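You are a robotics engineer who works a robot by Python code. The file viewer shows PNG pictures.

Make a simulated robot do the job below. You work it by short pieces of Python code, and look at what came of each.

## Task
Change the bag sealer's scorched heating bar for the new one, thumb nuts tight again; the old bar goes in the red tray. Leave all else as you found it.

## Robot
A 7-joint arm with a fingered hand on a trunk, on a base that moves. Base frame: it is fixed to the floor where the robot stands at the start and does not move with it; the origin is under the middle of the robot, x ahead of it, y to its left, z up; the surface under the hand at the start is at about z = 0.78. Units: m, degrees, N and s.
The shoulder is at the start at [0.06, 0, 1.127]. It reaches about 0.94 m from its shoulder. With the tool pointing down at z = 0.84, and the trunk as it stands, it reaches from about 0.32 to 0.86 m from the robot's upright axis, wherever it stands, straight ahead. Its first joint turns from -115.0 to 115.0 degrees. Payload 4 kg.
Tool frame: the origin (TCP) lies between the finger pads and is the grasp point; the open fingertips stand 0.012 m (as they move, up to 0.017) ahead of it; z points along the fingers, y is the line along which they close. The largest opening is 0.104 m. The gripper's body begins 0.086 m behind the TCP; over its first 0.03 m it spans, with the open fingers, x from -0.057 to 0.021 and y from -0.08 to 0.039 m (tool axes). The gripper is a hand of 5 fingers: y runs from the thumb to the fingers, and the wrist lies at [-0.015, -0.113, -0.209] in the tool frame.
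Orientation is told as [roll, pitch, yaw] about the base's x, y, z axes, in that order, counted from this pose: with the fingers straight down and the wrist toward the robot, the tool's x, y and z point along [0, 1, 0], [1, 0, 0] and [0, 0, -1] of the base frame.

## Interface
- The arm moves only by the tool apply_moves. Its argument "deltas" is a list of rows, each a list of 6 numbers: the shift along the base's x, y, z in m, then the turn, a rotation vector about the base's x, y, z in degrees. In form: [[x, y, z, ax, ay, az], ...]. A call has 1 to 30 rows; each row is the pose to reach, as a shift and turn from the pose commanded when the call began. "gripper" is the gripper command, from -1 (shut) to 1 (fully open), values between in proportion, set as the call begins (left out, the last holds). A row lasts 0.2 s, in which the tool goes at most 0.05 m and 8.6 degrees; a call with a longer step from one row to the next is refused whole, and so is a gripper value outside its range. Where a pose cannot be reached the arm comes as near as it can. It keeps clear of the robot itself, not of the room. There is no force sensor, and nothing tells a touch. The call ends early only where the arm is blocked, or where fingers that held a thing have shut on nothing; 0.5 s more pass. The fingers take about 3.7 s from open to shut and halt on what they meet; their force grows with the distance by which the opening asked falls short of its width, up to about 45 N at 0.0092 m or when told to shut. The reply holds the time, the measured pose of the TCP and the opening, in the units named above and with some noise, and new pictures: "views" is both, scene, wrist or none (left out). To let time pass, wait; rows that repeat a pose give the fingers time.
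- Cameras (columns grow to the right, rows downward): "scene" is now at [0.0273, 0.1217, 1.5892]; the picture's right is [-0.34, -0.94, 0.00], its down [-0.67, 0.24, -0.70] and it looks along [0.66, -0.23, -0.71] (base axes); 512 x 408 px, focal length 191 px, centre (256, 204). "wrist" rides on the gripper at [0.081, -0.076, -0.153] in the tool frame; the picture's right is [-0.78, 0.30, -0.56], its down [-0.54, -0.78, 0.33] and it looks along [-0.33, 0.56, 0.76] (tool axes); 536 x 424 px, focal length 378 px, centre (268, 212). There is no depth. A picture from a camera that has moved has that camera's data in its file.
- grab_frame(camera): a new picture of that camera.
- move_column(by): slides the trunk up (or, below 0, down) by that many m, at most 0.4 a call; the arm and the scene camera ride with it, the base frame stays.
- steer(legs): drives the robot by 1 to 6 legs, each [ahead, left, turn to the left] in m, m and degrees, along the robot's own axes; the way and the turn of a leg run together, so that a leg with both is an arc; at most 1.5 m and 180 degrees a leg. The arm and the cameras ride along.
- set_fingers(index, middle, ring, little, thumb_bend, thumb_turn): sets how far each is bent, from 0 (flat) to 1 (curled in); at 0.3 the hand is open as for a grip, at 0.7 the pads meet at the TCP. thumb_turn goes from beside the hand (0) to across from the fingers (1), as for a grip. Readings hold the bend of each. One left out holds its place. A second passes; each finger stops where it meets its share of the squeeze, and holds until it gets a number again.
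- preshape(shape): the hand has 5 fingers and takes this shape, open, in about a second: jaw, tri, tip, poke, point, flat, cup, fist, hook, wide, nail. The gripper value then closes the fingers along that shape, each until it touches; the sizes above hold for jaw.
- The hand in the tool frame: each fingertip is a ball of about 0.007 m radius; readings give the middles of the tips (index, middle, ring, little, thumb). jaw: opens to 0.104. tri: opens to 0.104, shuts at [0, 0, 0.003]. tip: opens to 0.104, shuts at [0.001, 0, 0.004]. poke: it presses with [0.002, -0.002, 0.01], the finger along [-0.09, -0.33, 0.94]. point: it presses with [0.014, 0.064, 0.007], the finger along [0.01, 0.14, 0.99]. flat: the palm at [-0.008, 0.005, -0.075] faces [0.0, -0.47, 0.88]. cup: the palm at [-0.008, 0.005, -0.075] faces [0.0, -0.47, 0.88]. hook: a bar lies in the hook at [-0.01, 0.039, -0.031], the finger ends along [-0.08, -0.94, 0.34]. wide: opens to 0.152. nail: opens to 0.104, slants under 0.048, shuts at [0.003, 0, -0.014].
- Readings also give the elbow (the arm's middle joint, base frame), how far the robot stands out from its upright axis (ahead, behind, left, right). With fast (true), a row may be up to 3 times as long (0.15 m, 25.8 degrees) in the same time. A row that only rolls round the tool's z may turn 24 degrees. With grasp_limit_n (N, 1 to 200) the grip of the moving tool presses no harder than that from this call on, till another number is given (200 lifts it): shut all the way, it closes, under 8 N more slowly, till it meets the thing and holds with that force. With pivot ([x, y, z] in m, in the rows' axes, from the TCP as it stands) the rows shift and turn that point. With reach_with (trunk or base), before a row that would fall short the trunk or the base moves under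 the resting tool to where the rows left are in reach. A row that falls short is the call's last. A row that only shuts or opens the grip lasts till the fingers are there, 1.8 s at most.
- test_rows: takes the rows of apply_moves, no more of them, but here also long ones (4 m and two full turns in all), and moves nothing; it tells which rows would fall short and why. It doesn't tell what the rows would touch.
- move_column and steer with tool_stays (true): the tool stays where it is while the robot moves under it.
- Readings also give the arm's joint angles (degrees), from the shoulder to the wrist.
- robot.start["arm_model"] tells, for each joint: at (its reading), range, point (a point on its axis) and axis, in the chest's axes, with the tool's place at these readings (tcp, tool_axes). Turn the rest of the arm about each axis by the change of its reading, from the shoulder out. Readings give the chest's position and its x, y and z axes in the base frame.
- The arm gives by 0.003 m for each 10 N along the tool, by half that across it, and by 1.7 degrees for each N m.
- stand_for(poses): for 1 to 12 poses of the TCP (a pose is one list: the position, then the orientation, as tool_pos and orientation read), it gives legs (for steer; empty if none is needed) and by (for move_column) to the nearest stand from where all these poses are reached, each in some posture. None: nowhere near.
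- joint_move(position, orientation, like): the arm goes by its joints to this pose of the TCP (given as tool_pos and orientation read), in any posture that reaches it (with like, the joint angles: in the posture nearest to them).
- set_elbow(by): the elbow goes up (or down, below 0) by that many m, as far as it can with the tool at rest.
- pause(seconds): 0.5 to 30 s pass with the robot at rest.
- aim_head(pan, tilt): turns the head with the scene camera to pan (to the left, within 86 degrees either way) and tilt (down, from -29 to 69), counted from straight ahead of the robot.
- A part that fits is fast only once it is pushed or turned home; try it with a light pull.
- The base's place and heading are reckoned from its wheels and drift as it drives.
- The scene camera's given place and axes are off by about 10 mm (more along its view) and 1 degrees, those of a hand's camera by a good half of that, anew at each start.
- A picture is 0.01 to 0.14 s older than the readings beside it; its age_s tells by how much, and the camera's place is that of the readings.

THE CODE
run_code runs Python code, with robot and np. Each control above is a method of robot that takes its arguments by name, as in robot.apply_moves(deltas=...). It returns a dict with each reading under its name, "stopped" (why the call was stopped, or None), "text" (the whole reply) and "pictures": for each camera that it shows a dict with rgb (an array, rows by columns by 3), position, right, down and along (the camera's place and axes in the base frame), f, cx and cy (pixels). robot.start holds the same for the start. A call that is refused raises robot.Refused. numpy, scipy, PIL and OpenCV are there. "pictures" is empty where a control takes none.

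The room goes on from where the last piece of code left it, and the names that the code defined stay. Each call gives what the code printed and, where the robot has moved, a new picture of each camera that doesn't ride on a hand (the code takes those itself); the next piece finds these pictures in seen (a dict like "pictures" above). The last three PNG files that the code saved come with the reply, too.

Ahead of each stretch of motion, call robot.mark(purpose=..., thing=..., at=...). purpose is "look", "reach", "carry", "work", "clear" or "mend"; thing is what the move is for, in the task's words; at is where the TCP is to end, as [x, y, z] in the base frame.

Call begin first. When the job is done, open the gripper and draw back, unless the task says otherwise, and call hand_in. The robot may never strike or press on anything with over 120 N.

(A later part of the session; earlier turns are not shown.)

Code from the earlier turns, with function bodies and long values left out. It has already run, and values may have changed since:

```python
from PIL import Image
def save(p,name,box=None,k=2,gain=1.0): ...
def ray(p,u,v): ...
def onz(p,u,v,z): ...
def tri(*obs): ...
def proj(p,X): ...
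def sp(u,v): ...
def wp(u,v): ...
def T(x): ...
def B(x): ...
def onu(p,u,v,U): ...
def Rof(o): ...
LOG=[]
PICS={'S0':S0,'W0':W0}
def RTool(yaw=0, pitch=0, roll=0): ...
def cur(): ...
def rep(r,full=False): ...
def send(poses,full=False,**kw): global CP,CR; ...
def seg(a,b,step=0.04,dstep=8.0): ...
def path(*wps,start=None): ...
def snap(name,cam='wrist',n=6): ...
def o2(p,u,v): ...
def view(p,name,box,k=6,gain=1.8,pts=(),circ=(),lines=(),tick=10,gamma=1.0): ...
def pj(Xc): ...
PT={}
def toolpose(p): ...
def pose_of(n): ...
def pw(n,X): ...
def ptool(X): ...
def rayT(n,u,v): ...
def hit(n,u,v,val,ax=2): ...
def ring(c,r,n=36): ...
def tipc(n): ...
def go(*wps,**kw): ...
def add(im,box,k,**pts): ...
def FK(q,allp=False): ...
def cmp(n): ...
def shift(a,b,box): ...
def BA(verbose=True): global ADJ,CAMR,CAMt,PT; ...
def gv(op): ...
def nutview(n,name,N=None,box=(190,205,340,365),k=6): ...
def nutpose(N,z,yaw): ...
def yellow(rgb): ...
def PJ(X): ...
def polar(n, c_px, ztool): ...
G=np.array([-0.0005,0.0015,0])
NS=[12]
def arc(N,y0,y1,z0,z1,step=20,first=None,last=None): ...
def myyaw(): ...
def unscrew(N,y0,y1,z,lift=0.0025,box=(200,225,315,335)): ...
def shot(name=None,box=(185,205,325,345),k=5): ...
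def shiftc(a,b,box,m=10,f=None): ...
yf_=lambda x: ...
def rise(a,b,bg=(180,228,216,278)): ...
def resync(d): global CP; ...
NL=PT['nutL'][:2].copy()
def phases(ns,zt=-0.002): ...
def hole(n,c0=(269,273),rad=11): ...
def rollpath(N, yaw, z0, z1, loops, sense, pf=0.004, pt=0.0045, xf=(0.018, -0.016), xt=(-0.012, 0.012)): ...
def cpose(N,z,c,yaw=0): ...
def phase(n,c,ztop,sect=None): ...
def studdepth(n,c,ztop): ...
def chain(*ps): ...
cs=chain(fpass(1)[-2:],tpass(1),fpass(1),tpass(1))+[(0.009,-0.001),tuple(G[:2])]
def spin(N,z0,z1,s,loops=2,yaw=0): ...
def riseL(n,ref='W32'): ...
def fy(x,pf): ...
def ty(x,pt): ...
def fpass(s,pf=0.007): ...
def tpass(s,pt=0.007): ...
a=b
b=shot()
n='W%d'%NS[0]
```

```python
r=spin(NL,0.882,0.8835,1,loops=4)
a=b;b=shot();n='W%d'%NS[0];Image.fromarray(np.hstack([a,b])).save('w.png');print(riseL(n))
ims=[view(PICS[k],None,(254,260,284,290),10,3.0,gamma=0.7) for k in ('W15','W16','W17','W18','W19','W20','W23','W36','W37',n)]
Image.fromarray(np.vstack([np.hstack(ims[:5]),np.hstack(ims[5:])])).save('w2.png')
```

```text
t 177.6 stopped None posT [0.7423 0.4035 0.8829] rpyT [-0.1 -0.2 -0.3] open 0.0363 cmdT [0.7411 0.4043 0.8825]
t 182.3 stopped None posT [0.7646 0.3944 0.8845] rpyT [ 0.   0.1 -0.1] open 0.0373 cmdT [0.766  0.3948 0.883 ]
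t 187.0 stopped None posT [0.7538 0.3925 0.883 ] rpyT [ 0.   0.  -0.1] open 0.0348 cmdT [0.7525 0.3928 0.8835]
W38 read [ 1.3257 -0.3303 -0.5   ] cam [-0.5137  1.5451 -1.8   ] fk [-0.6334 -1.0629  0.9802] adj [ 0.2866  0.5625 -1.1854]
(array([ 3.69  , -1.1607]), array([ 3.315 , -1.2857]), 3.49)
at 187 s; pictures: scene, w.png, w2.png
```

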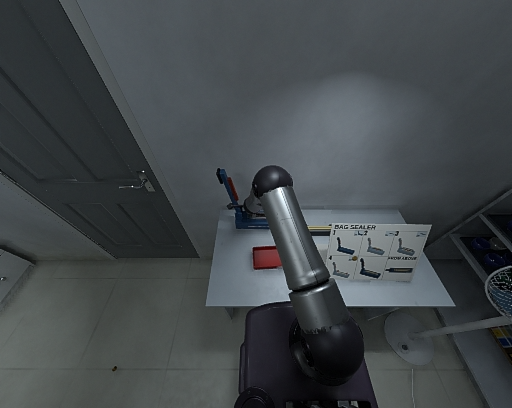

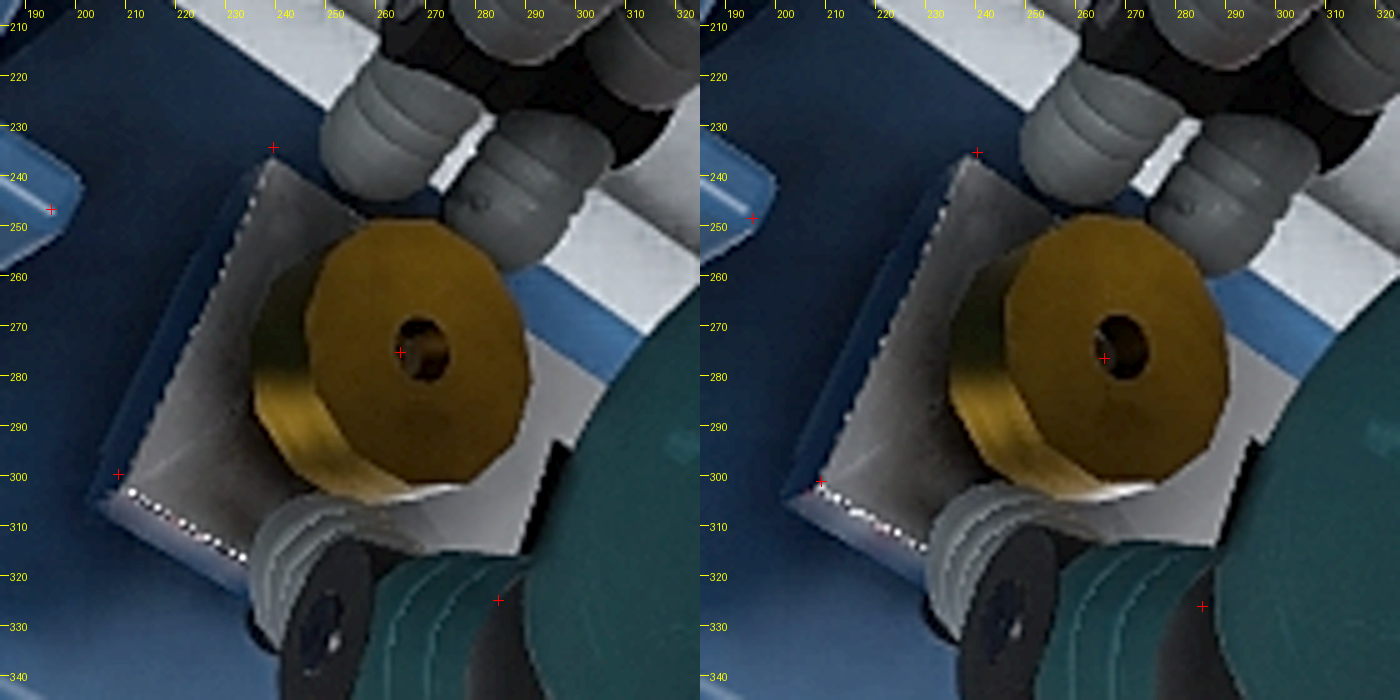

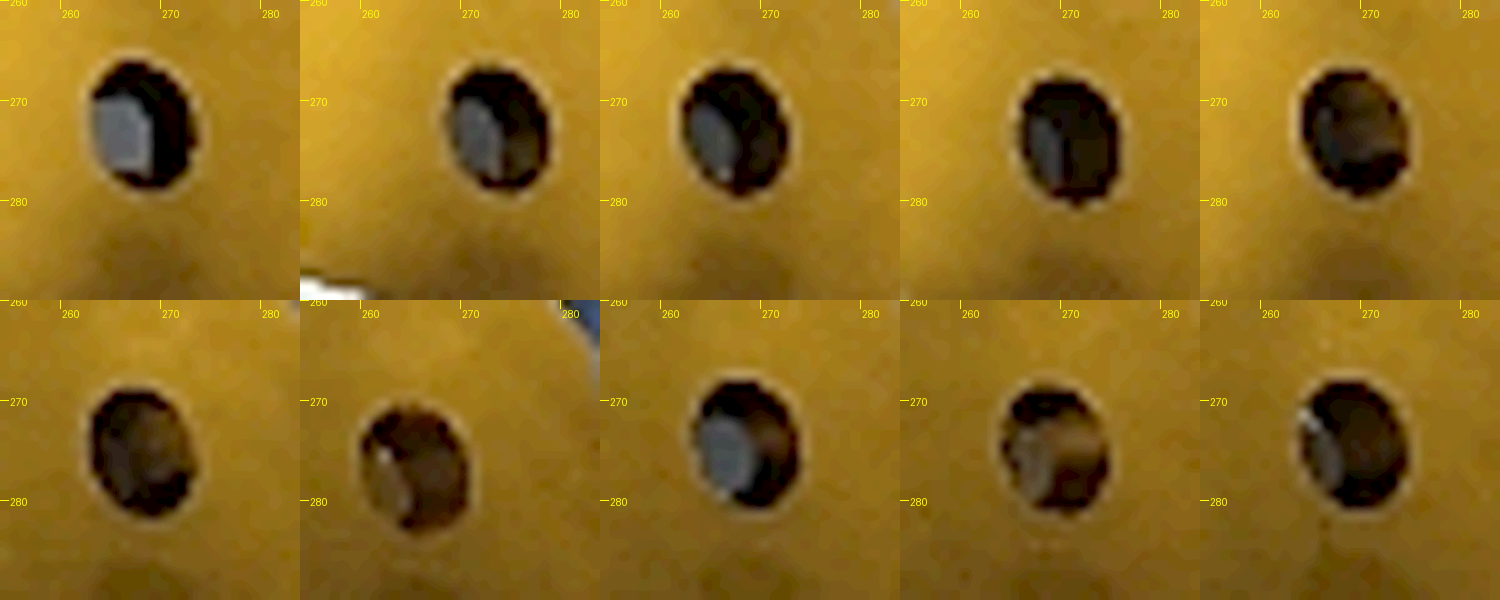

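```python
r=send([nutpose(NL,0.8812,0)]*2,gripper=-1,grasp_limit_n=5,full=True)
a=shot('w.png')
```

```text
t 188.2 stopped None posT [0.7532 0.3923 0.8812] rpyT [ 0.   0.  -0.1] open 0.0207 cmdT [0.7525 0.3928 0.8812]
  bend [0.62, 0.62, 0.96, 0.97, 0.61, 1.0] tips [[0.0092, 0.0174, 0.0035], [-0.0092, 0.0168, 0.0042], [-0.0253, -0.0069, -0.0571], [-0.0358, -0.0084, -0.0634], [0.0004, -0.0193, 0.003]]
  q [-18.8, 69.9, -0.1, 78.0, 72.0, -11.4, -56.7] elbowT [0.4623 0.3202 1.3869] base [0.1634, 0.1718, -20.5] chest [0.1604, 0.1716, 1.2675]
W39 read [ 0.6679 -0.5697  0.    ] cam [-0.7438 -0.4542 -1.8   ] fk [-0.7492 -1.0496  1.1099] adj [-0.0609 -0.6024 -0.8635]
at 188 s; pictures: scene, w.png
```

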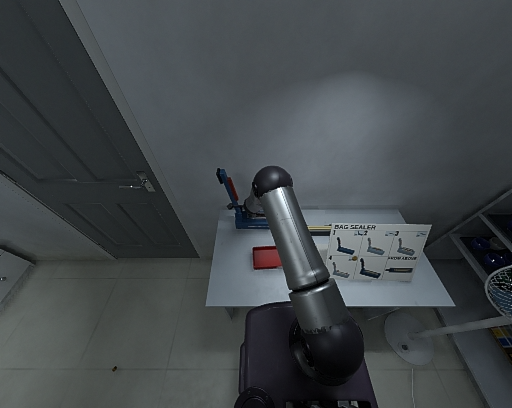

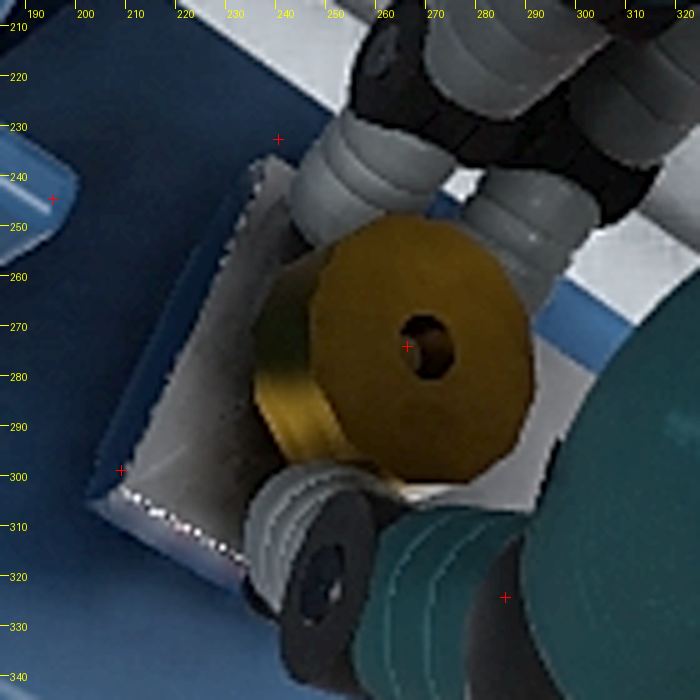

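```python
r=send(arc(NL,0,30,0.8812,0.885,8),full=True)
b=shot();Image.fromarray(np.hstack([a,b])).save('w.png')
for n in('W39','W40'): h=hole(n,(269,275));print(h,phase(n,h,pose_of(n)[0][2]+0.004))
```

```text
t 189.6 stopped None posT [0.7535 0.3911 0.8859] rpyT [-0.4  0.2 29.5] open 0.0185 cmdT [0.7524 0.392  0.885 ]
  bend [0.61, 0.62, 1.0, 1.0, 0.62, 1.0] tips [[0.0098, 0.0166, 0.0053], [-0.0093, 0.0185, 0.0043], [-0.0253, -0.0052, -0.0636], [-0.0373, -0.0061, -0.0686], [-0.0007, -0.0171, 0.0027]]
  q [-0.6, 71.6, 18.2, 76.8, 34.8, -1.3, -63.9] elbowT [0.4815 0.2123 1.3797] base [0.1634, 0.1718, -20.5] chest [0.1608, 0.1712, 1.2676]
W40 read [ 1.0334 -0.9146  0.9   ] cam [-1.4101  1.7375 -0.9   ] fk [-1.6865 -1.3839  1.5825] adj [-0.2824 -0.5614  0.1455]
[270.6462 274.5795] {'tool': np.float64(19.6), 'world': np.float64(10.2), 'amp': np.float64(0.15), 'n': 286, 'r': np.float64(13.54)}
[266.4489 274.7851] {'tool': np.float64(9.6), 'world': np.float64(19.9), 'amp': np.float64(0.12), 'n': 304, 'r': np.float64(13.39)}
at 190 s; pictures: scene, w.png
```

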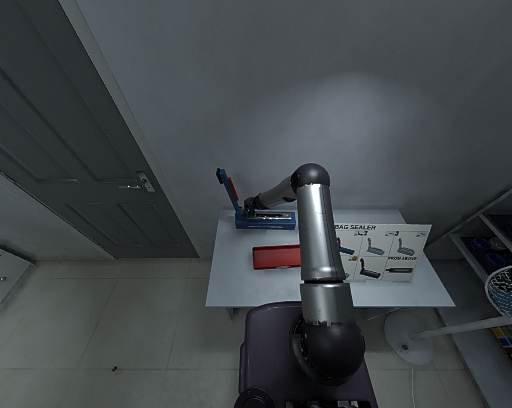

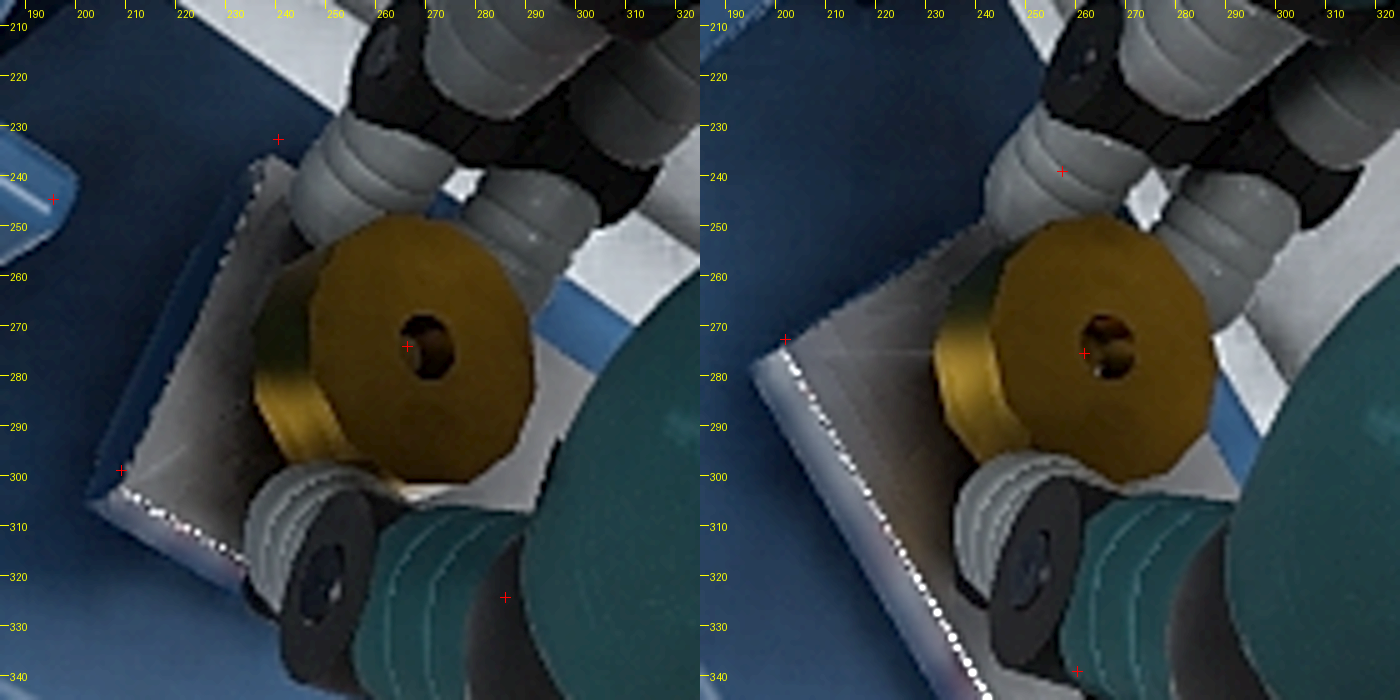

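```python
r=send([nutpose(NL,0.884,30)],gripper=gv(0.036),grasp_limit_n=14)
r=send(arc(NL,30,0,0.884,0.883,15))
r=spin(NL,0.883,0.883,1,loops=2)
b=shot('w.png');n='W%d'%NS[0];print(riseL(n),phase(n,hole(n,(269,275)),0.885))
ims=[view(PICS[k],None,(254,260,284,290),10,3.0,gamma=0.7) for k in ('W19','W20','W23','W38',n)]
Image.fromarray(np.hstack(ims)).save('w2.png')
```

```text
t 190.5 stopped None posT [0.7512 0.3921 0.885 ] rpyT [-0.3  0.1 29.7] open 0.0358 cmdT [0.7524 0.392  0.884 ]
t 191.7 stopped None posT [0.7539 0.3935 0.8831] rpyT [ 0.1  0.1 -0.1] open 0.0362 cmdT [0.7525 0.3928 0.883 ]
t 195.5 stopped None posT [0.7412 0.373  0.8832] rpyT [ 0.  -0.1 -0. ] open 0.0374 cmdT [0.739  0.3743 0.883 ]
t 199.2 stopped None posT [0.7526 0.3937 0.8838] rpyT [-0.   0.1 -0. ] open 0.035 cmdT [0.7525 0.3928 0.883 ]
W41 read [0.1548 0.8398 0.8   ] cam [ 0.1448 -0.5565 -0.2   ] fk [-0.95    0.2751  1.5757] adj [0.0612 0.1045 0.2757]
(array([ 2.6055, -0.8084]), array([ 2.6055, -1.6834]), 2.54) {'tool': np.float64(7.9), 'world': np.float64(22.0), 'amp': np.float64(0.11), 'n': 291, 'r': np.float64(13.67)}
at 199 s; pictures: scene, w.png, w2.png
```

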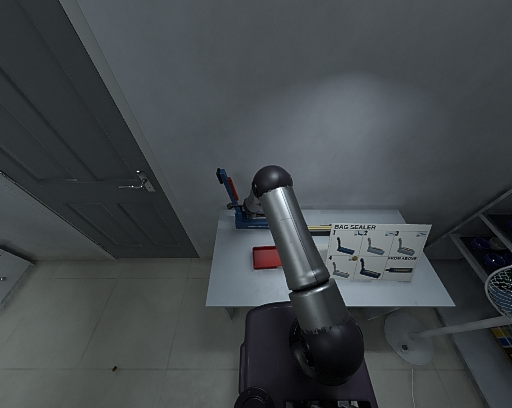

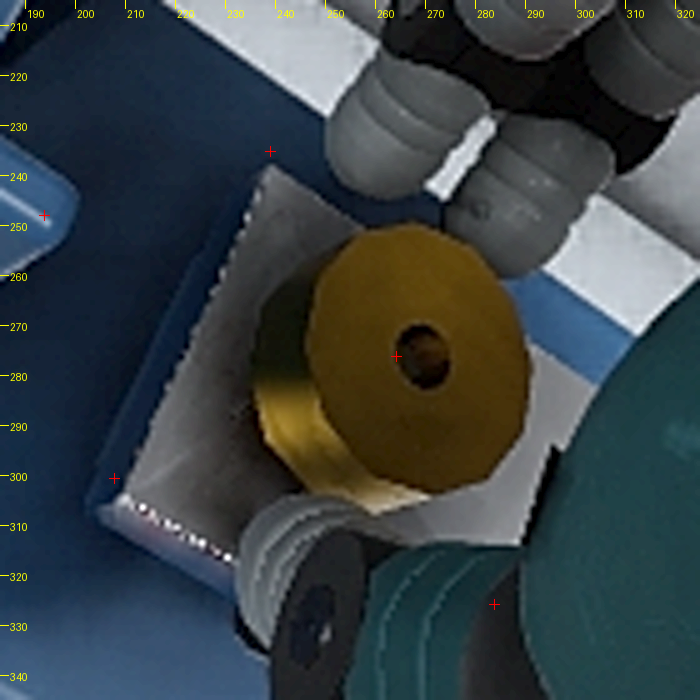

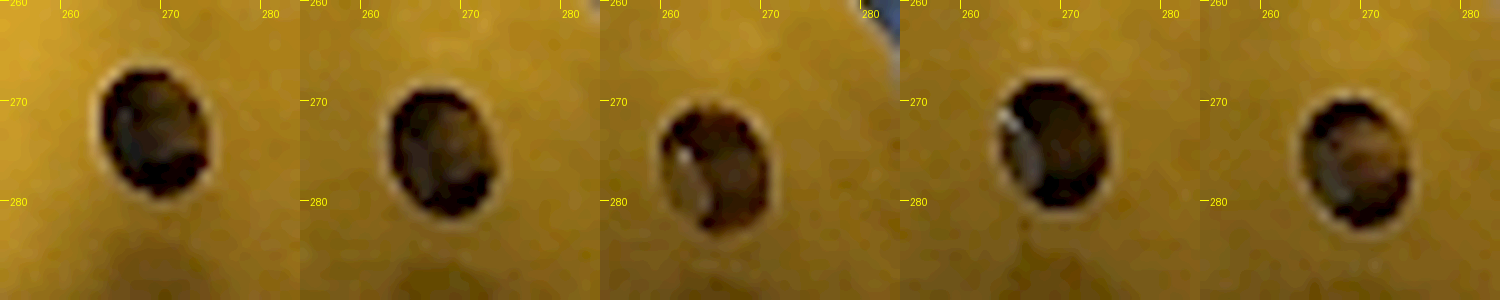

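```python
r=send([nutpose(NL,0.881,0)]*3,gripper=-1,grasp_limit_n=6,full=True)
a=shot()
r=send(arc(NL,0,10,0.881,0.885,4),full=True)
b=shot();Image.fromarray(np.hstack([a,b])).save('w.png')
def inhand(n,c=(269,275)):
    h=hole(n,c);print(n,h,phase(n,h,pose_of(n)[0][2]+0.004))
for k in(1,0): inhand('W%d'%(NS[0]-k))
```

```text
t 200.6 stopped None posT [0.7528 0.3913 0.8814] rpyT [0. 0. 0.] open 0.0227 cmdT [0.7525 0.3928 0.881 ]
  bend [0.61, 0.62, 0.97, 0.98, 0.61, 1.0] tips [[0.0095, 0.0181, 0.0034], [-0.0088, 0.0181, 0.004], [-0.0247, -0.0076, -0.058], [-0.0356, -0.0079, -0.0653], [-0.0001, -0.019, 0.0027]]
  q [-18.6, 69.9, 0.1, 78.0, 72.2, -11.5, -57.1] elbowT [0.4593 0.318  1.3888] base [0.1634, 0.1718, -20.5] chest [0.1603, 0.1723, 1.2682]
W42 read [ 0.2837 -1.5609  0.4   ] cam [-0.1969 -0.7873 -0.6   ] fk [-0.6895 -1.7895  1.2279] adj [ 0.0142 -1.1928 -0.1046]
t 201.8 stopped None posT [0.7527 0.3928 0.8855] rpyT [-0.1  0.2  9.8] open 0.0211 cmdT [0.7524 0.3926 0.885 ]
  bend [0.61, 0.62, 1.0, 1.0, 0.62, 1.0] tips [[0.0078, 0.0178, 0.0036], [-0.0083, 0.017, 0.0037], [-0.025, -0.0059, -0.0644], [-0.0368, -0.0057, -0.0693], [0.0008, -0.0176, 0.0028]]
  q [-12.0, 69.3, 6.9, 78.8, 56.6, -9.3, -56.8] elbowT [0.4692 0.2796 1.3938] base [0.1634, 0.1718, -20.5] chest [0.1599, 0.1708, 1.2672]
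W43 read [0.3046 0.2877 0.5   ] cam [-0.358   0.2949  0.3   ] fk [-1.3219 -0.8227  2.0284] adj [-0.404   0.0261  0.2976]
W42 [271.1542 273.7445] {'tool': np.float64(5.7), 'world': np.float64(24.3), 'amp': np.float64(0.09), 'n': 287, 'r': np.float64(13.59)}
W43 [267.4376 275.6431] {'tool': np.float64(12.6), 'world': np.float64(27.1), 'amp': np.float64(0.14), 'n': 320, 'r': np.float64(13.42)}
at 202 s; pictures: scene, w.png
```

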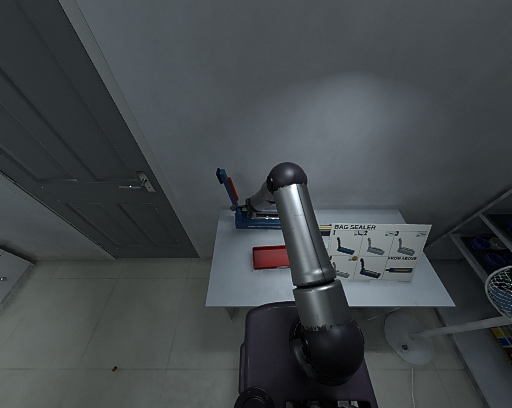

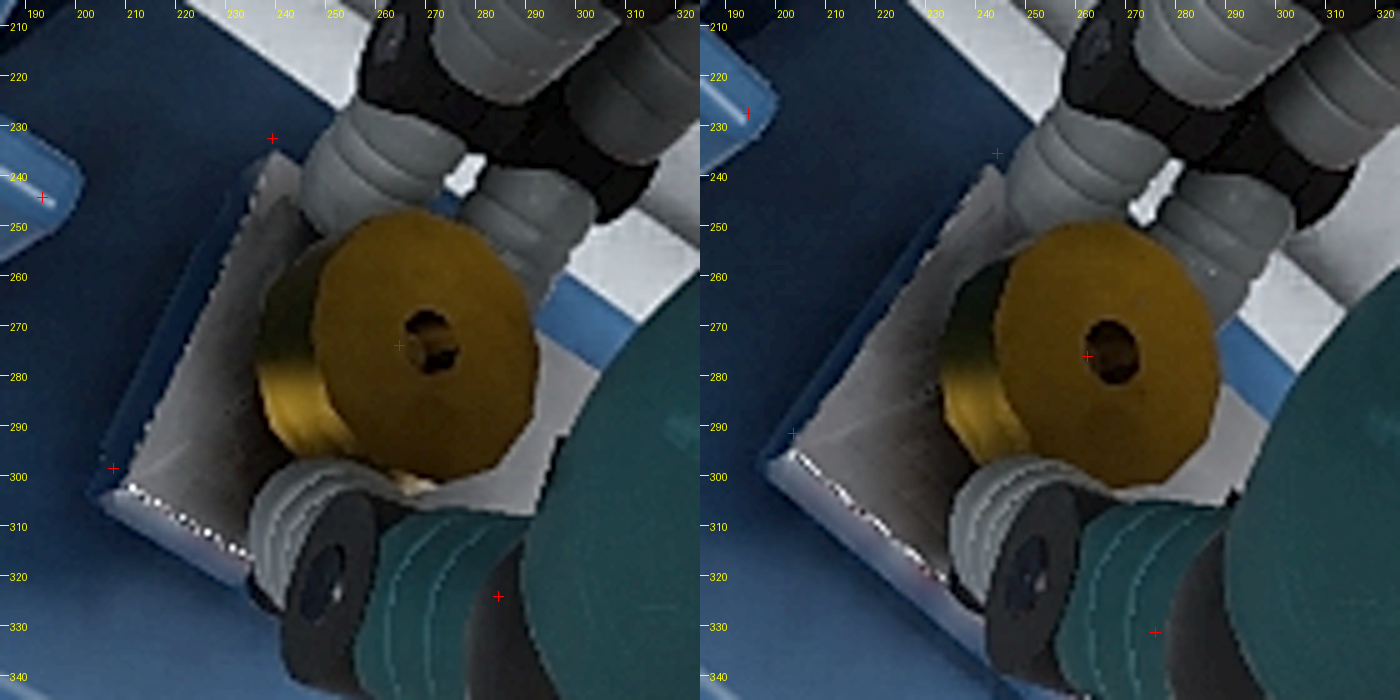

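```python
snap('W43b',n=12);inhand('W43b')
ims=[view(PICS[k],None,(254,260,284,290),10,3.5,gamma=0.7) for k in ('W21','W22','W23','W24','W25','W39','W40','W41','W42','W43b')]
Image.fromarray(np.vstack([np.hstack(ims[:5]),np.hstack(ims[5:])])).save('w2.png')
print(LOG[-1]['text']);print(LOG[-2]['text'][-300:])
```

```text
W43b [267.4624 275.5757] {'tool': np.float64(12.7), 'world': np.float64(27.0), 'amp': np.float64(0.14), 'n': 319, 'r': np.float64(13.41)}
time: 201.8
tool_pos: [0.8417, 0.1117, 0.8855]
orientation: [-0.1, 0.2, -10.2]
opening: 0.0211
shape: tri
bend: [0.61, 0.62, 1.0, 1.0, 0.62, 1.0]
fingertips: [[0.0078, 0.0178, 0.0036], [-0.0083, 0.017, 0.0037], [-0.025, -0.0059, -0.0644], [-0.0368, -0.0057, -0.0693], [0.0008, -0.0176, 0.0028]]
joint angles: [-12.0, 69.3, 6.9, 78.8, 56.6, -9.3, -56.8]
elbow: [0.5365, 0.1023, 1.3938]
joints allow a turn about the tool's z of: [10.0, -110.0]
trunk travel left (down, up): [-0.848, 0.142]
robot x, y, heading: [0.1634, 0.1718, -20.5]
stands out: [0.721, 0.276, 0.276, 0.276]
chest position: [0.1599, 0.1708, 1.2672]
chest axes: [[0.9372, -0.3488, -0.0023], [0.3488, 0.9372, -0.0009], [0.0025, 0.0, 1.0]]
head pan, tilt: [0.1, 50.1]
 -110.0]
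trunk travel left (down, up): [-0.848, 0.142]
robot x, y, heading: [0.1634, 0.1718, -20.5]
stands out: [0.719, 0.276, 0.276, 0.276]
chest position: [0.1603, 0.1723, 1.2682]
chest axes: [[0.9372, -0.3488, -0.0022], [0.3488, 0.9372, -0.0012], [0.0024, 0.0004, 1.0]]
head pan, tilt: [0.1, 50.1]
at 202 s; pictures: w2.png
```

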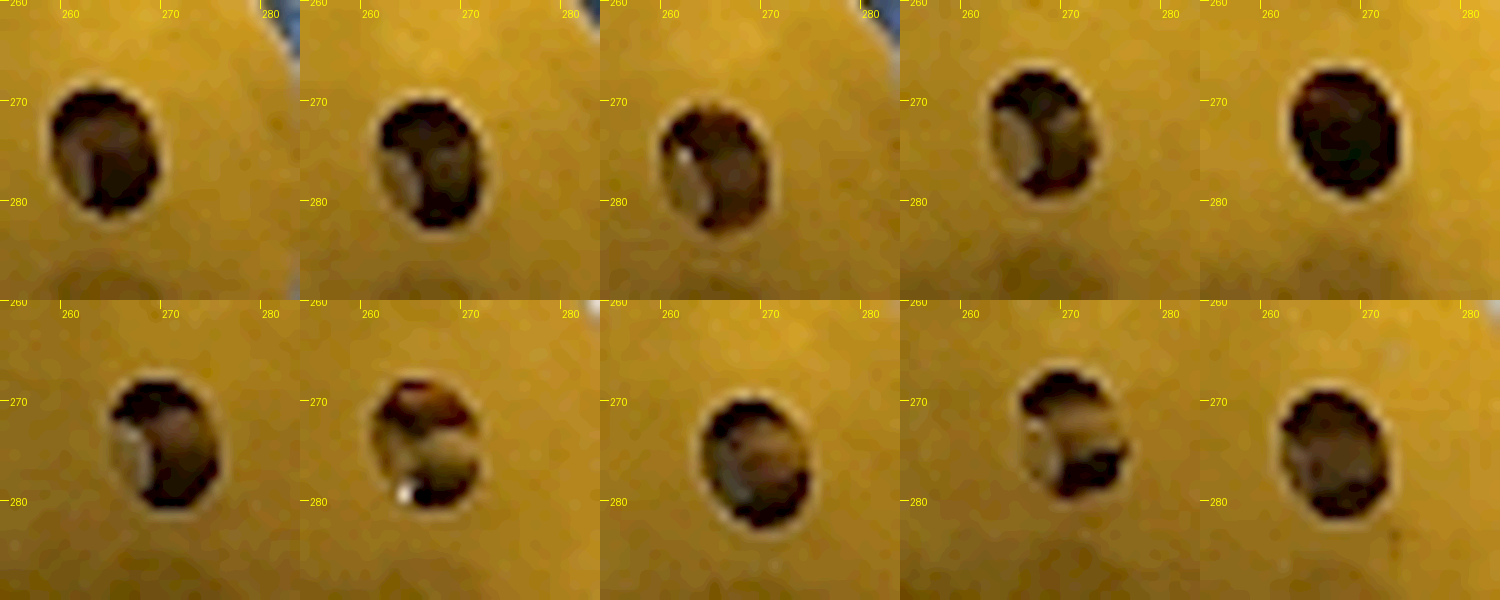

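```python
r=send([nutpose(NL,0.885,10)],gripper=gv(0.030),grasp_limit_n=12)
r=send(arc(NL,10,-8,0.885,0.8805,9,last=[4]))
r=send([nutpose(NL,0.8805,-8)]*2,gripper=gv(0.012),full=True)
a=shot()
r=send(arc(NL,-8,30,0.8805,0.8845,8),full=True)
b=shot();Image.fromarray(np.hstack([a,b])).save('w.png')
for k in(1,0): inhand('W%d'%(NS[0]-k))
```

```text
t 203.3 stopped None posT [0.7523 0.3931 0.8851] rpyT [0.  0.2 9.8] open 0.0304 cmdT [0.7524 0.3926 0.885 ]
t 204.6 stopped None posT [0.7537 0.3931 0.8799] rpyT [-0.2  0.  -8.2] open 0.0304 cmdT [0.7526 0.393  0.8805]
t 206.3 stopped None posT [0.7536 0.3927 0.8798] rpyT [-0.2  0.1 -8.1] open 0.0219 cmdT [0.7526 0.393  0.8805]
  bend [0.62, 0.62, 1.0, 1.0, 0.61, 1.0] tips [[0.0089, 0.0174, 0.0039], [-0.0083, 0.0184, 0.0043], [-0.0242, -0.0065, -0.0628], [-0.0362, -0.0075, -0.0683], [0.0004, -0.0181, 0.0018]]
  q [-22.9, 70.5, -3.6, 76.8, 90.1, -14.4, -64.0] elbowT [0.4531 0.3441 1.3837] base [0.1634, 0.1718, -20.5] chest [0.1603, 0.1715, 1.268]
W44 read [ 1.0449 -0.2865 -0.7   ] cam [-0.6778  0.5778 -1.3   ] fk [-1.3915 -1.1081  0.6897] adj [-0.0441 -0.1489 -0.9195]
t 207.8 stopped None posT [0.7536 0.3916 0.8843] rpyT [-0.2  0.3 30.1] open 0.0218 cmdT [0.7524 0.392  0.8845]
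  bend [0.62, 0.62, 1.0, 1.0, 0.62, 1.0] tips [[0.0089, 0.0174, 0.0039], [-0.0091, 0.0178, 0.0045], [-0.0248, -0.0036, -0.0658], [-0.0373, -0.0052, -0.071], [0.0004, -0.0181, 0.0018]]
  q [-0.6, 71.9, 18.2, 76.4, 32.8, -0.8, -62.2] elbowT [0.4783 0.2163 1.3783] base [0.1634, 0.1718, -20.5] chest [0.1601, 0.1719, 1.2671]
W45 read [ 1.1785 -0.4361 -0.2   ] cam [-1.5549  0.0885 -0.1   ] fk [-1.6485 -0.536   0.4954] adj [-0.3463 -0.5861 -0.1719]
W44 [271.6946 274.5121] {'tool': np.float64(18.5), 'world': np.float64(3.3), 'amp': np.float64(0.15), 'n': 256, 'r': np.float64(13.71)}
W45 [272.8929 274.4095] {'tool': np.float64(18.4), 'world': np.float64(11.7), 'amp': np.float64(0.11), 'n': 303, 'r': np.float64(13.71)}
at 208 s; pictures: scene, w.png
```

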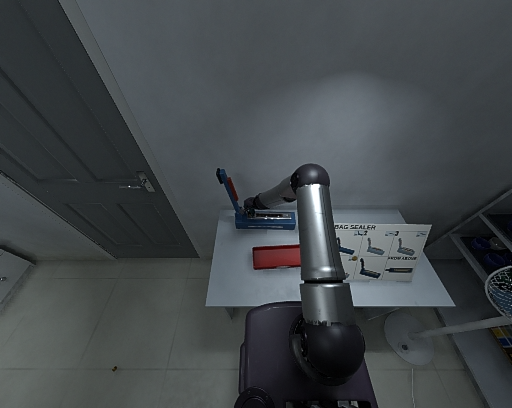

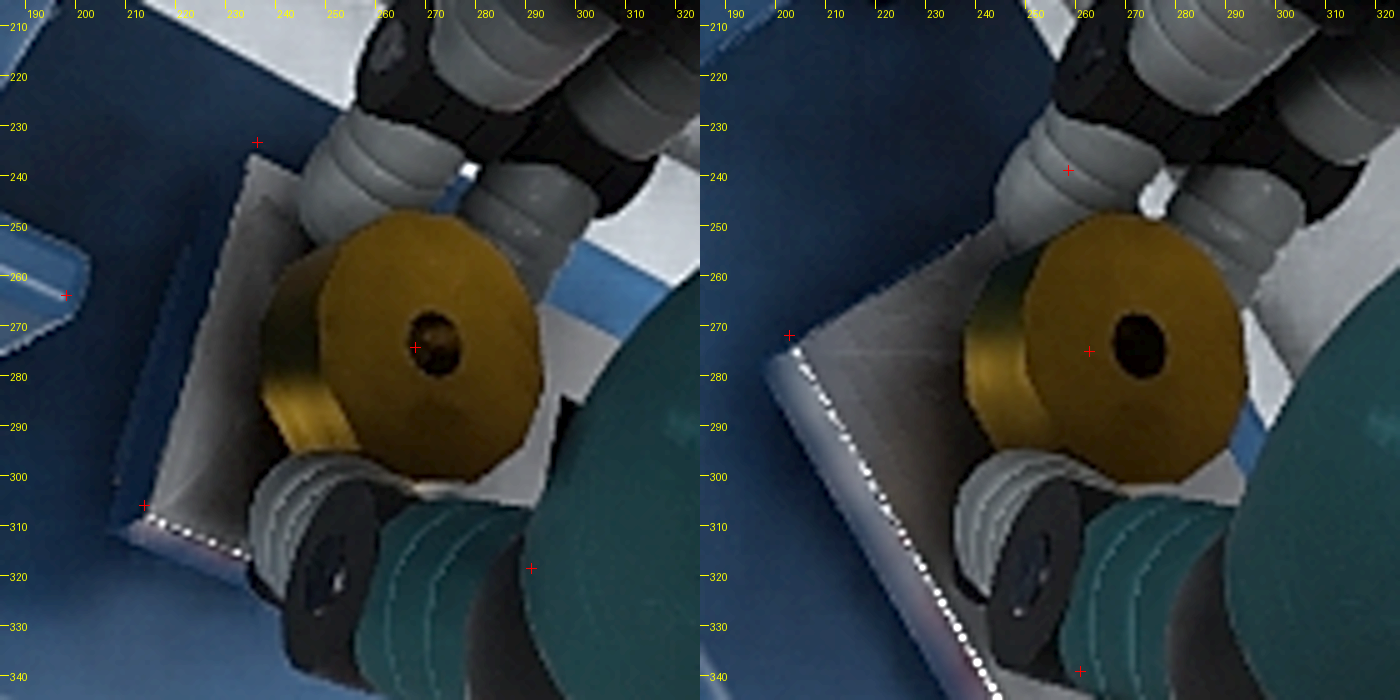

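```python
PL=np.array([0.64,0.455])
robot.mark(purpose='carry',thing='left thumb nut',at=list(B([PL[0],PL[1],0.792])))
r=send([nutpose(NL,z,y) for z,y in((0.886,28),(0.888,26),(0.890,24),(0.891,23))],grasp_limit_n=6,full=True)
c=shot();inhand('W%d'%NS[0]);Image.fromarray(np.hstack([b,c])).save('w.png')
```

```text
t 209.2 stopped None posT [0.7541 0.3917 0.8908] rpyT [ 0.  -0.1 22.8] open 0.0219 cmdT [0.7524 0.3922 0.891 ]
  bend [0.62, 0.62, 1.0, 1.0, 0.61, 1.0] tips [[0.0089, 0.0174, 0.0039], [-0.0091, 0.0178, 0.0045], [-0.026, -0.0047, -0.0631], [-0.0355, -0.0062, -0.0695], [0.0, -0.018, 0.0029]]
  q [-4.0, 69.9, 14.6, 78.3, 38.1, -4.3, -57.4] elbowT [0.4761 0.2344 1.3899] base [0.1634, 0.1718, -20.5] chest [0.16, 0.172, 1.2671]
W46 read [ 1.6754 -0.4562 -0.2   ] cam [-0.7828  0.5524  0.1   ] fk [-1.217  -1.4067  0.6239] adj [ 0.3685 -0.1068 -0.056 ]
W46 [271.662  274.8114] {'tool': np.float64(18.2), 'world': np.float64(4.6), 'amp': np.float64(0.12), 'n': 303, 'r': np.float64(13.68)}
at 209 s; pictures: scene, w.png
```

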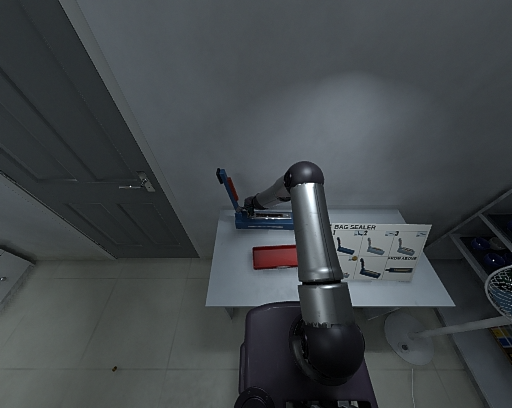

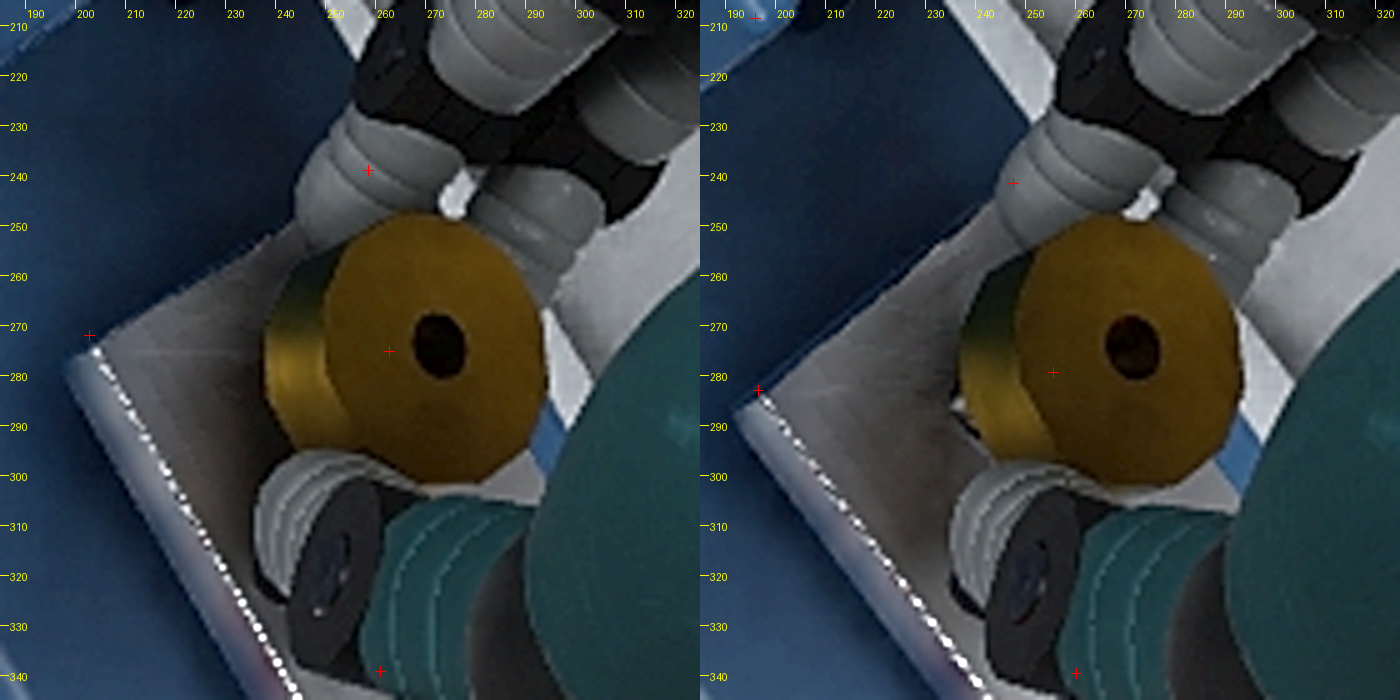

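```python
r=send([nutpose(NL,z,y) for z,y in((0.893,22),(0.896,21),(0.899,20),(0.900,20))],full=True)
d=shot();inhand('W%d'%NS[0]);Image.fromarray(np.hstack([c,d])).save('w.png')
```

```text
t 210.4 stopped None posT [0.7517 0.3922 0.9008] rpyT [ 0.   0.1 19.9] open 0.0219 cmdT [0.7524 0.3923 0.9   ]
  bend [0.62, 0.62, 1.0, 1.0, 0.61, 1.0] tips [[0.0089, 0.0174, 0.0039], [-0.0091, 0.0178, 0.0045], [-0.026, -0.0047, -0.0631], [-0.0371, -0.0056, -0.0675], [0.0002, -0.0193, 0.0022]]
  q [-6.8, 67.8, 11.3, 79.4, 41.4, -4.4, -54.9] elbowT [0.4715 0.2475 1.3987] base [0.1634, 0.1718, -20.5] chest [0.1599, 0.172, 1.2671]
W47 read [-0.7382 -0.0355  0.8   ] cam [-0.3878 -0.1209  0.3   ] fk [-1.0248 -0.9796  2.5106] adj [-0.8138 -0.2498  0.4444]
W47 [271.5949 273.5752] {'tool': np.float64(19.9), 'world': np.float64(29.9), 'amp': np.float64(0.12), 'n': 276, 'r': np.float64(13.52)}
at 210 s; pictures: scene, w.png
```

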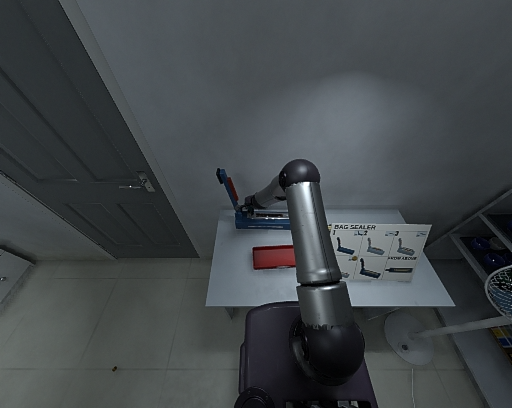

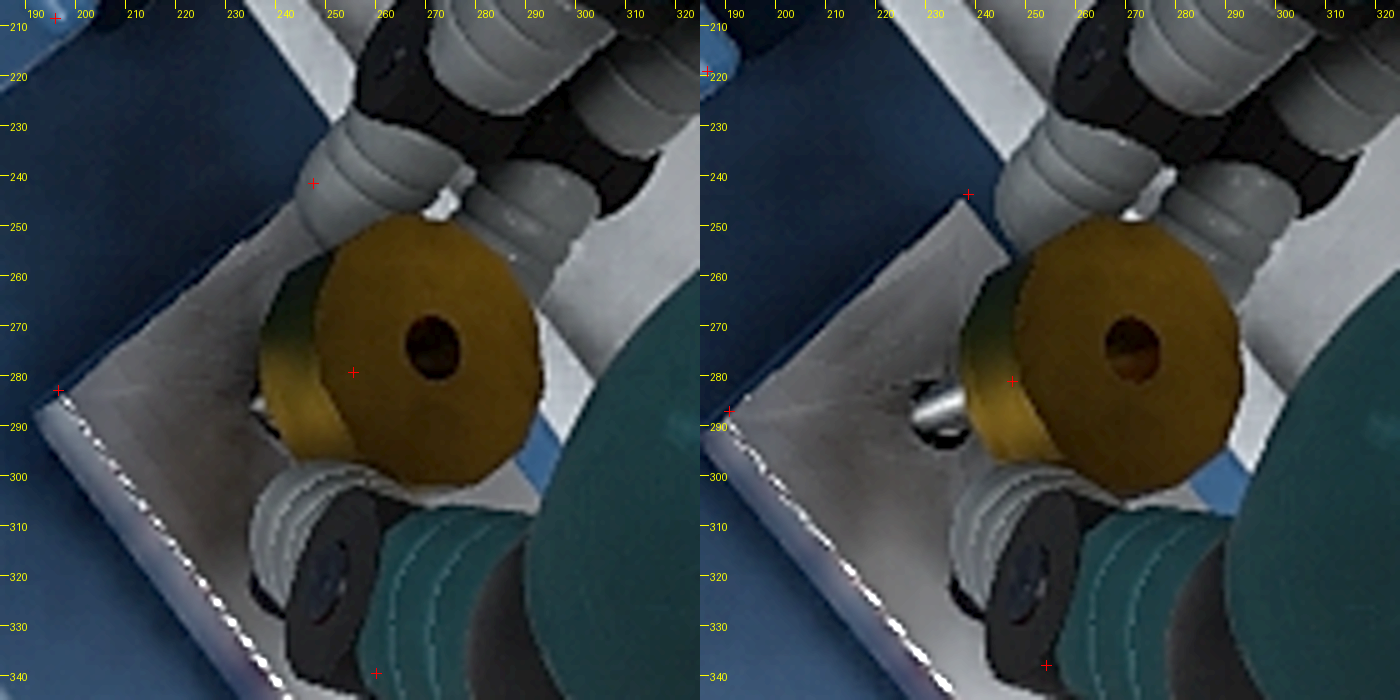

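```python
PL=np.array([0.635,0.45])
r=go(([0.742,0.393,0.902],RTool(19)),([0.69,0.405,0.895],RTool(14),0.028),([0.65,0.43,0.86],RTool(8),0.03),(*nutpose(PL,0.815,5),0.028),(*nutpose(PL,0.797,5),0.01),full=True)
c=shot();inhand('W%d'%NS[0]);Image.fromarray(np.hstack([d,c])).save('w.png')
```

```text
t 212.7 stopped None posT [0.6326 0.4506 0.7965] rpyT [-0.2  0.   4.9] open 0.0223 cmdT [0.6335 0.4504 0.797 ]
  bend [0.62, 0.62, 1.0, 1.0, 0.61, 1.0] tips [[0.0089, 0.0174, 0.0039], [-0.0091, 0.0178, 0.0045], [-0.026, -0.0047, -0.0631], [-0.0371, -0.0056, -0.0675], [0.0002, -0.0193, 0.0022]]
  q [-12.8, 80.1, 21.2, 88.9, 42.3, -36.2, -40.7] elbowT [0.4851 0.2906 1.3277] base [0.1634, 0.1718, -20.5] chest [0.1601, 0.1715, 1.2672]
W48 read [-0.8406  0.2793 -0.5   ] cam [-1.1272  0.909  -0.8   ] fk [-0.8327 -0.6156  1.3942] adj [-1.0524  0.1999 -0.495 ]
W48 [271.3882 275.0776] {'tool': np.float64(17.6), 'world': np.float64(17.3), 'amp': np.float64(0.11), 'n': 241, 'r': np.float64(13.71)}
at 213 s; pictures: scene, w.png
```

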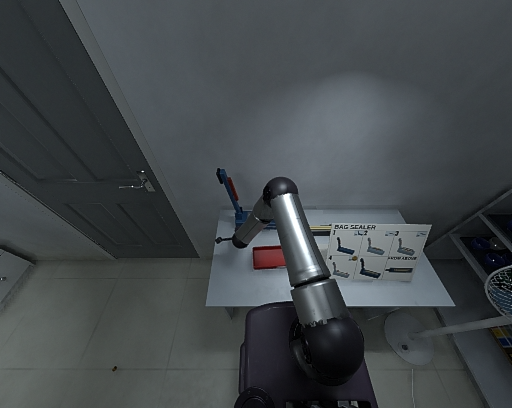

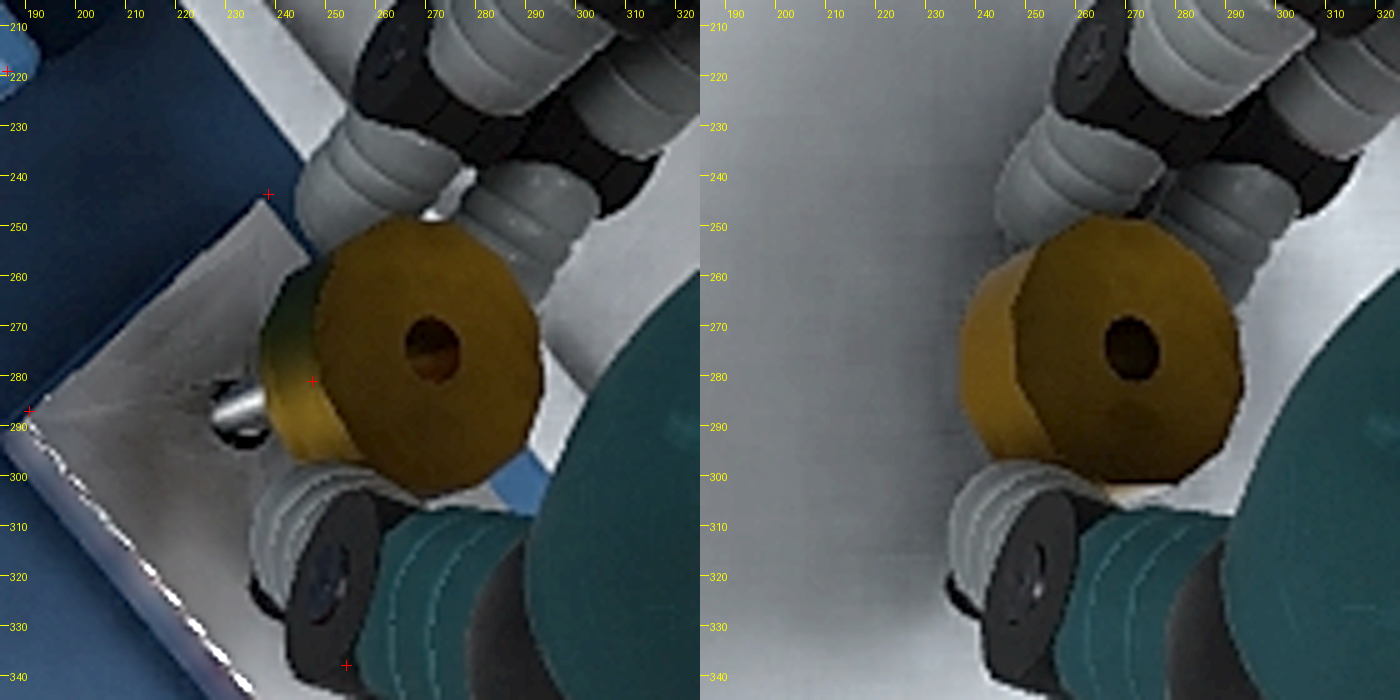

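```python
r=go((*nutpose(PL,0.7915,5),0.003),full=True)
c=shot();inhand('W%d'%NS[0])
robot.mark(purpose='clear',thing='left thumb nut',at=list(B([PL[0],PL[1],0.82])))
r=send([nutpose(PL,0.792,5)],gripper=gv(0.036),full=True)
d=shot();inhand('W%d'%NS[0]);Image.fromarray(np.hstack([c,d])).save('w.png')
```

```text
t 213.3 stopped None posT [0.6326 0.452  0.7914] rpyT [-0.2  0.   4.9] open 0.0224 cmdT [0.6335 0.4504 0.7915]
  bend [0.62, 0.62, 1.0, 1.0, 0.61, 1.0] tips [[0.0089, 0.0174, 0.0039], [-0.0095, 0.0181, 0.003], [-0.026, -0.0047, -0.0631], [-0.0371, -0.0056, -0.0675], [0.0002, -0.0193, 0.0022]]
  q [-12.9, 80.9, 21.1, 88.2, 41.9, -36.2, -40.5] elbowT [0.4865 0.2878 1.3227] base [0.1634, 0.1718, -20.5] chest [0.16, 0.1715, 1.2673]
W49 read [-0.8154  1.6719 -0.1   ] cam [-2.0331  1.6434 -1.    ] fk [-0.4737 -0.3811  1.8165] adj [-1.4691  1.371  -0.4348]
W49 [271.2882 275.0061] {'tool': np.float64(18.7), 'world': np.float64(16.2), 'amp': np.float64(0.13), 'n': 237, 'r': np.float64(13.72)}
t 214.7 stopped None posT [0.6325 0.4519 0.7915] rpyT [-0.2  0.   4.9] open 0.0365 cmdT [0.6335 0.4504 0.792 ]
  bend [0.56, 0.56, 0.95, 0.97, 0.56, 1.0] tips [[0.0086, 0.0248, 0.0034], [-0.0076, 0.0251, 0.0036], [-0.0245, -0.0063, -0.0559], [-0.0375, -0.0078, -0.0627], [-0.0007, -0.0255, 0.0032]]
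  q [-12.9, 80.9, 21.1, 88.3, 41.9, -36.2, -40.5] elbowT [0.4865 0.2878 1.3227] base [0.1634, 0.1718, -20.5] chest [0.16, 0.1715, 1.2672]
W50 read [-0.9691  1.5095 -0.5   ] cam [-2.0586  1.4213 -1.3   ] fk [-1.4037 -0.528   1.0154] adj [-1.5758  1.184  -0.7967]
W50 [269.3849 277.9563] {'tool': np.float64(18.9), 'world': np.float64(16.0), 'amp': np.float64(0.14), 'n': 247, 'r': np.float64(13.53)}
at 215 s; pictures: scene, w.png
```

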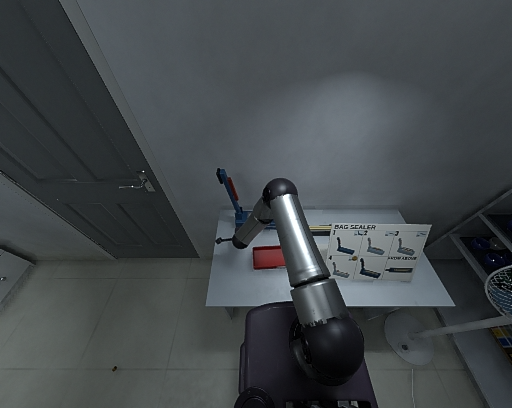

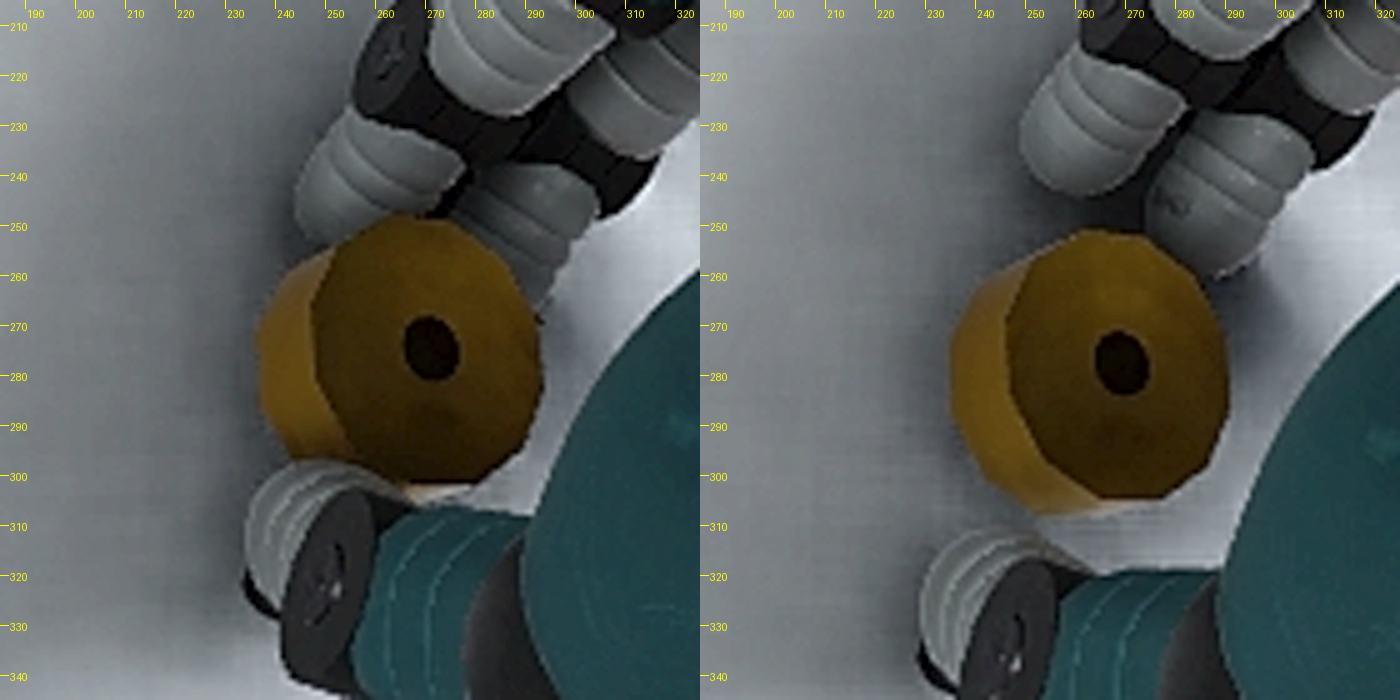

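```python
PLnut=hit('W50',269.4,278,0.7945);print('parked nut',PLnut);PLcmd=nutpose(PL,0.7915,5)
C=(PT['nutL']+PT['nutR'])/2;dv=PT['nutL']-PT['nutR'];SY=-np.degrees(np.arctan2(dv[0],dv[1]));print(C,SY,np.linalg.norm(dv))
robot.mark(purpose='reach',thing='clamp plate over the heating bar',at=list(B([C[0],C[1],0.8655])))
r=go(([0.633,0.448,0.82],RTool(5),0.02),([0.645,0.40,0.88],RTool(2)),([0.70,0.32,0.915],RTool(0,-1)),([C[0],C[1],0.90],RTool(SY,-2)),([C[0],C[1],0.89],RTool(SY,-2)),gripper=gv(0.056),full=True)
def full(name='w.png',k=2,box=(0,0,536,424),**kw):
    NS[0]+=1;n='W%d'%NS[0];snap(n);cmp(n);view(PICS[n],name,box,k,1.7,gamma=0.85,tick=20,pts=[pw(n,PT[q]) for q in PT],**kw);return n
n=full()
view(PICS[n],'w2.png',(20,130,220,270),6,1.8,gamma=0.8,pts=[pw(n,PT[q]) for q in PT])
```

```text
parked nut [0.6312 0.4508 0.7945]
[0.7498 0.2873 0.881 ] -2.2892407050274226 0.2102113593305623
t 217.3 stopped None posT [0.7509 0.2863 0.8896] rpyT [-0.2 -2.2 -2.4] open 0.0549 cmdT [0.7498 0.2873 0.89  ]
  bend [0.48, 0.49, 0.95, 0.96, 0.5, 1.0] tips [[0.0089, 0.0344, 0.0036], [-0.0075, 0.035, 0.0031], [-0.0254, -0.0073, -0.0551], [-0.037, -0.0082, -0.0619], [-0.0001, -0.0364, 0.003]]
  q [2.1, 67.6, 13.7, 86.0, 45.7, -18.7, -48.4] elbowT [0.4722 0.2007 1.397 ] base [0.1634, 0.1718, -20.5] chest [0.1598, 0.1709, 1.2679]
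W51 read [ 1.0736 -1.0232 -0.4   ] cam [-0.4566  0.2493  0.1456] fk [ 0.0654 -1.8691  1.896 ] adj [ 0.3601 -0.8056  0.1358]
at 217 s; pictures: scene, w.png, w2.png
```

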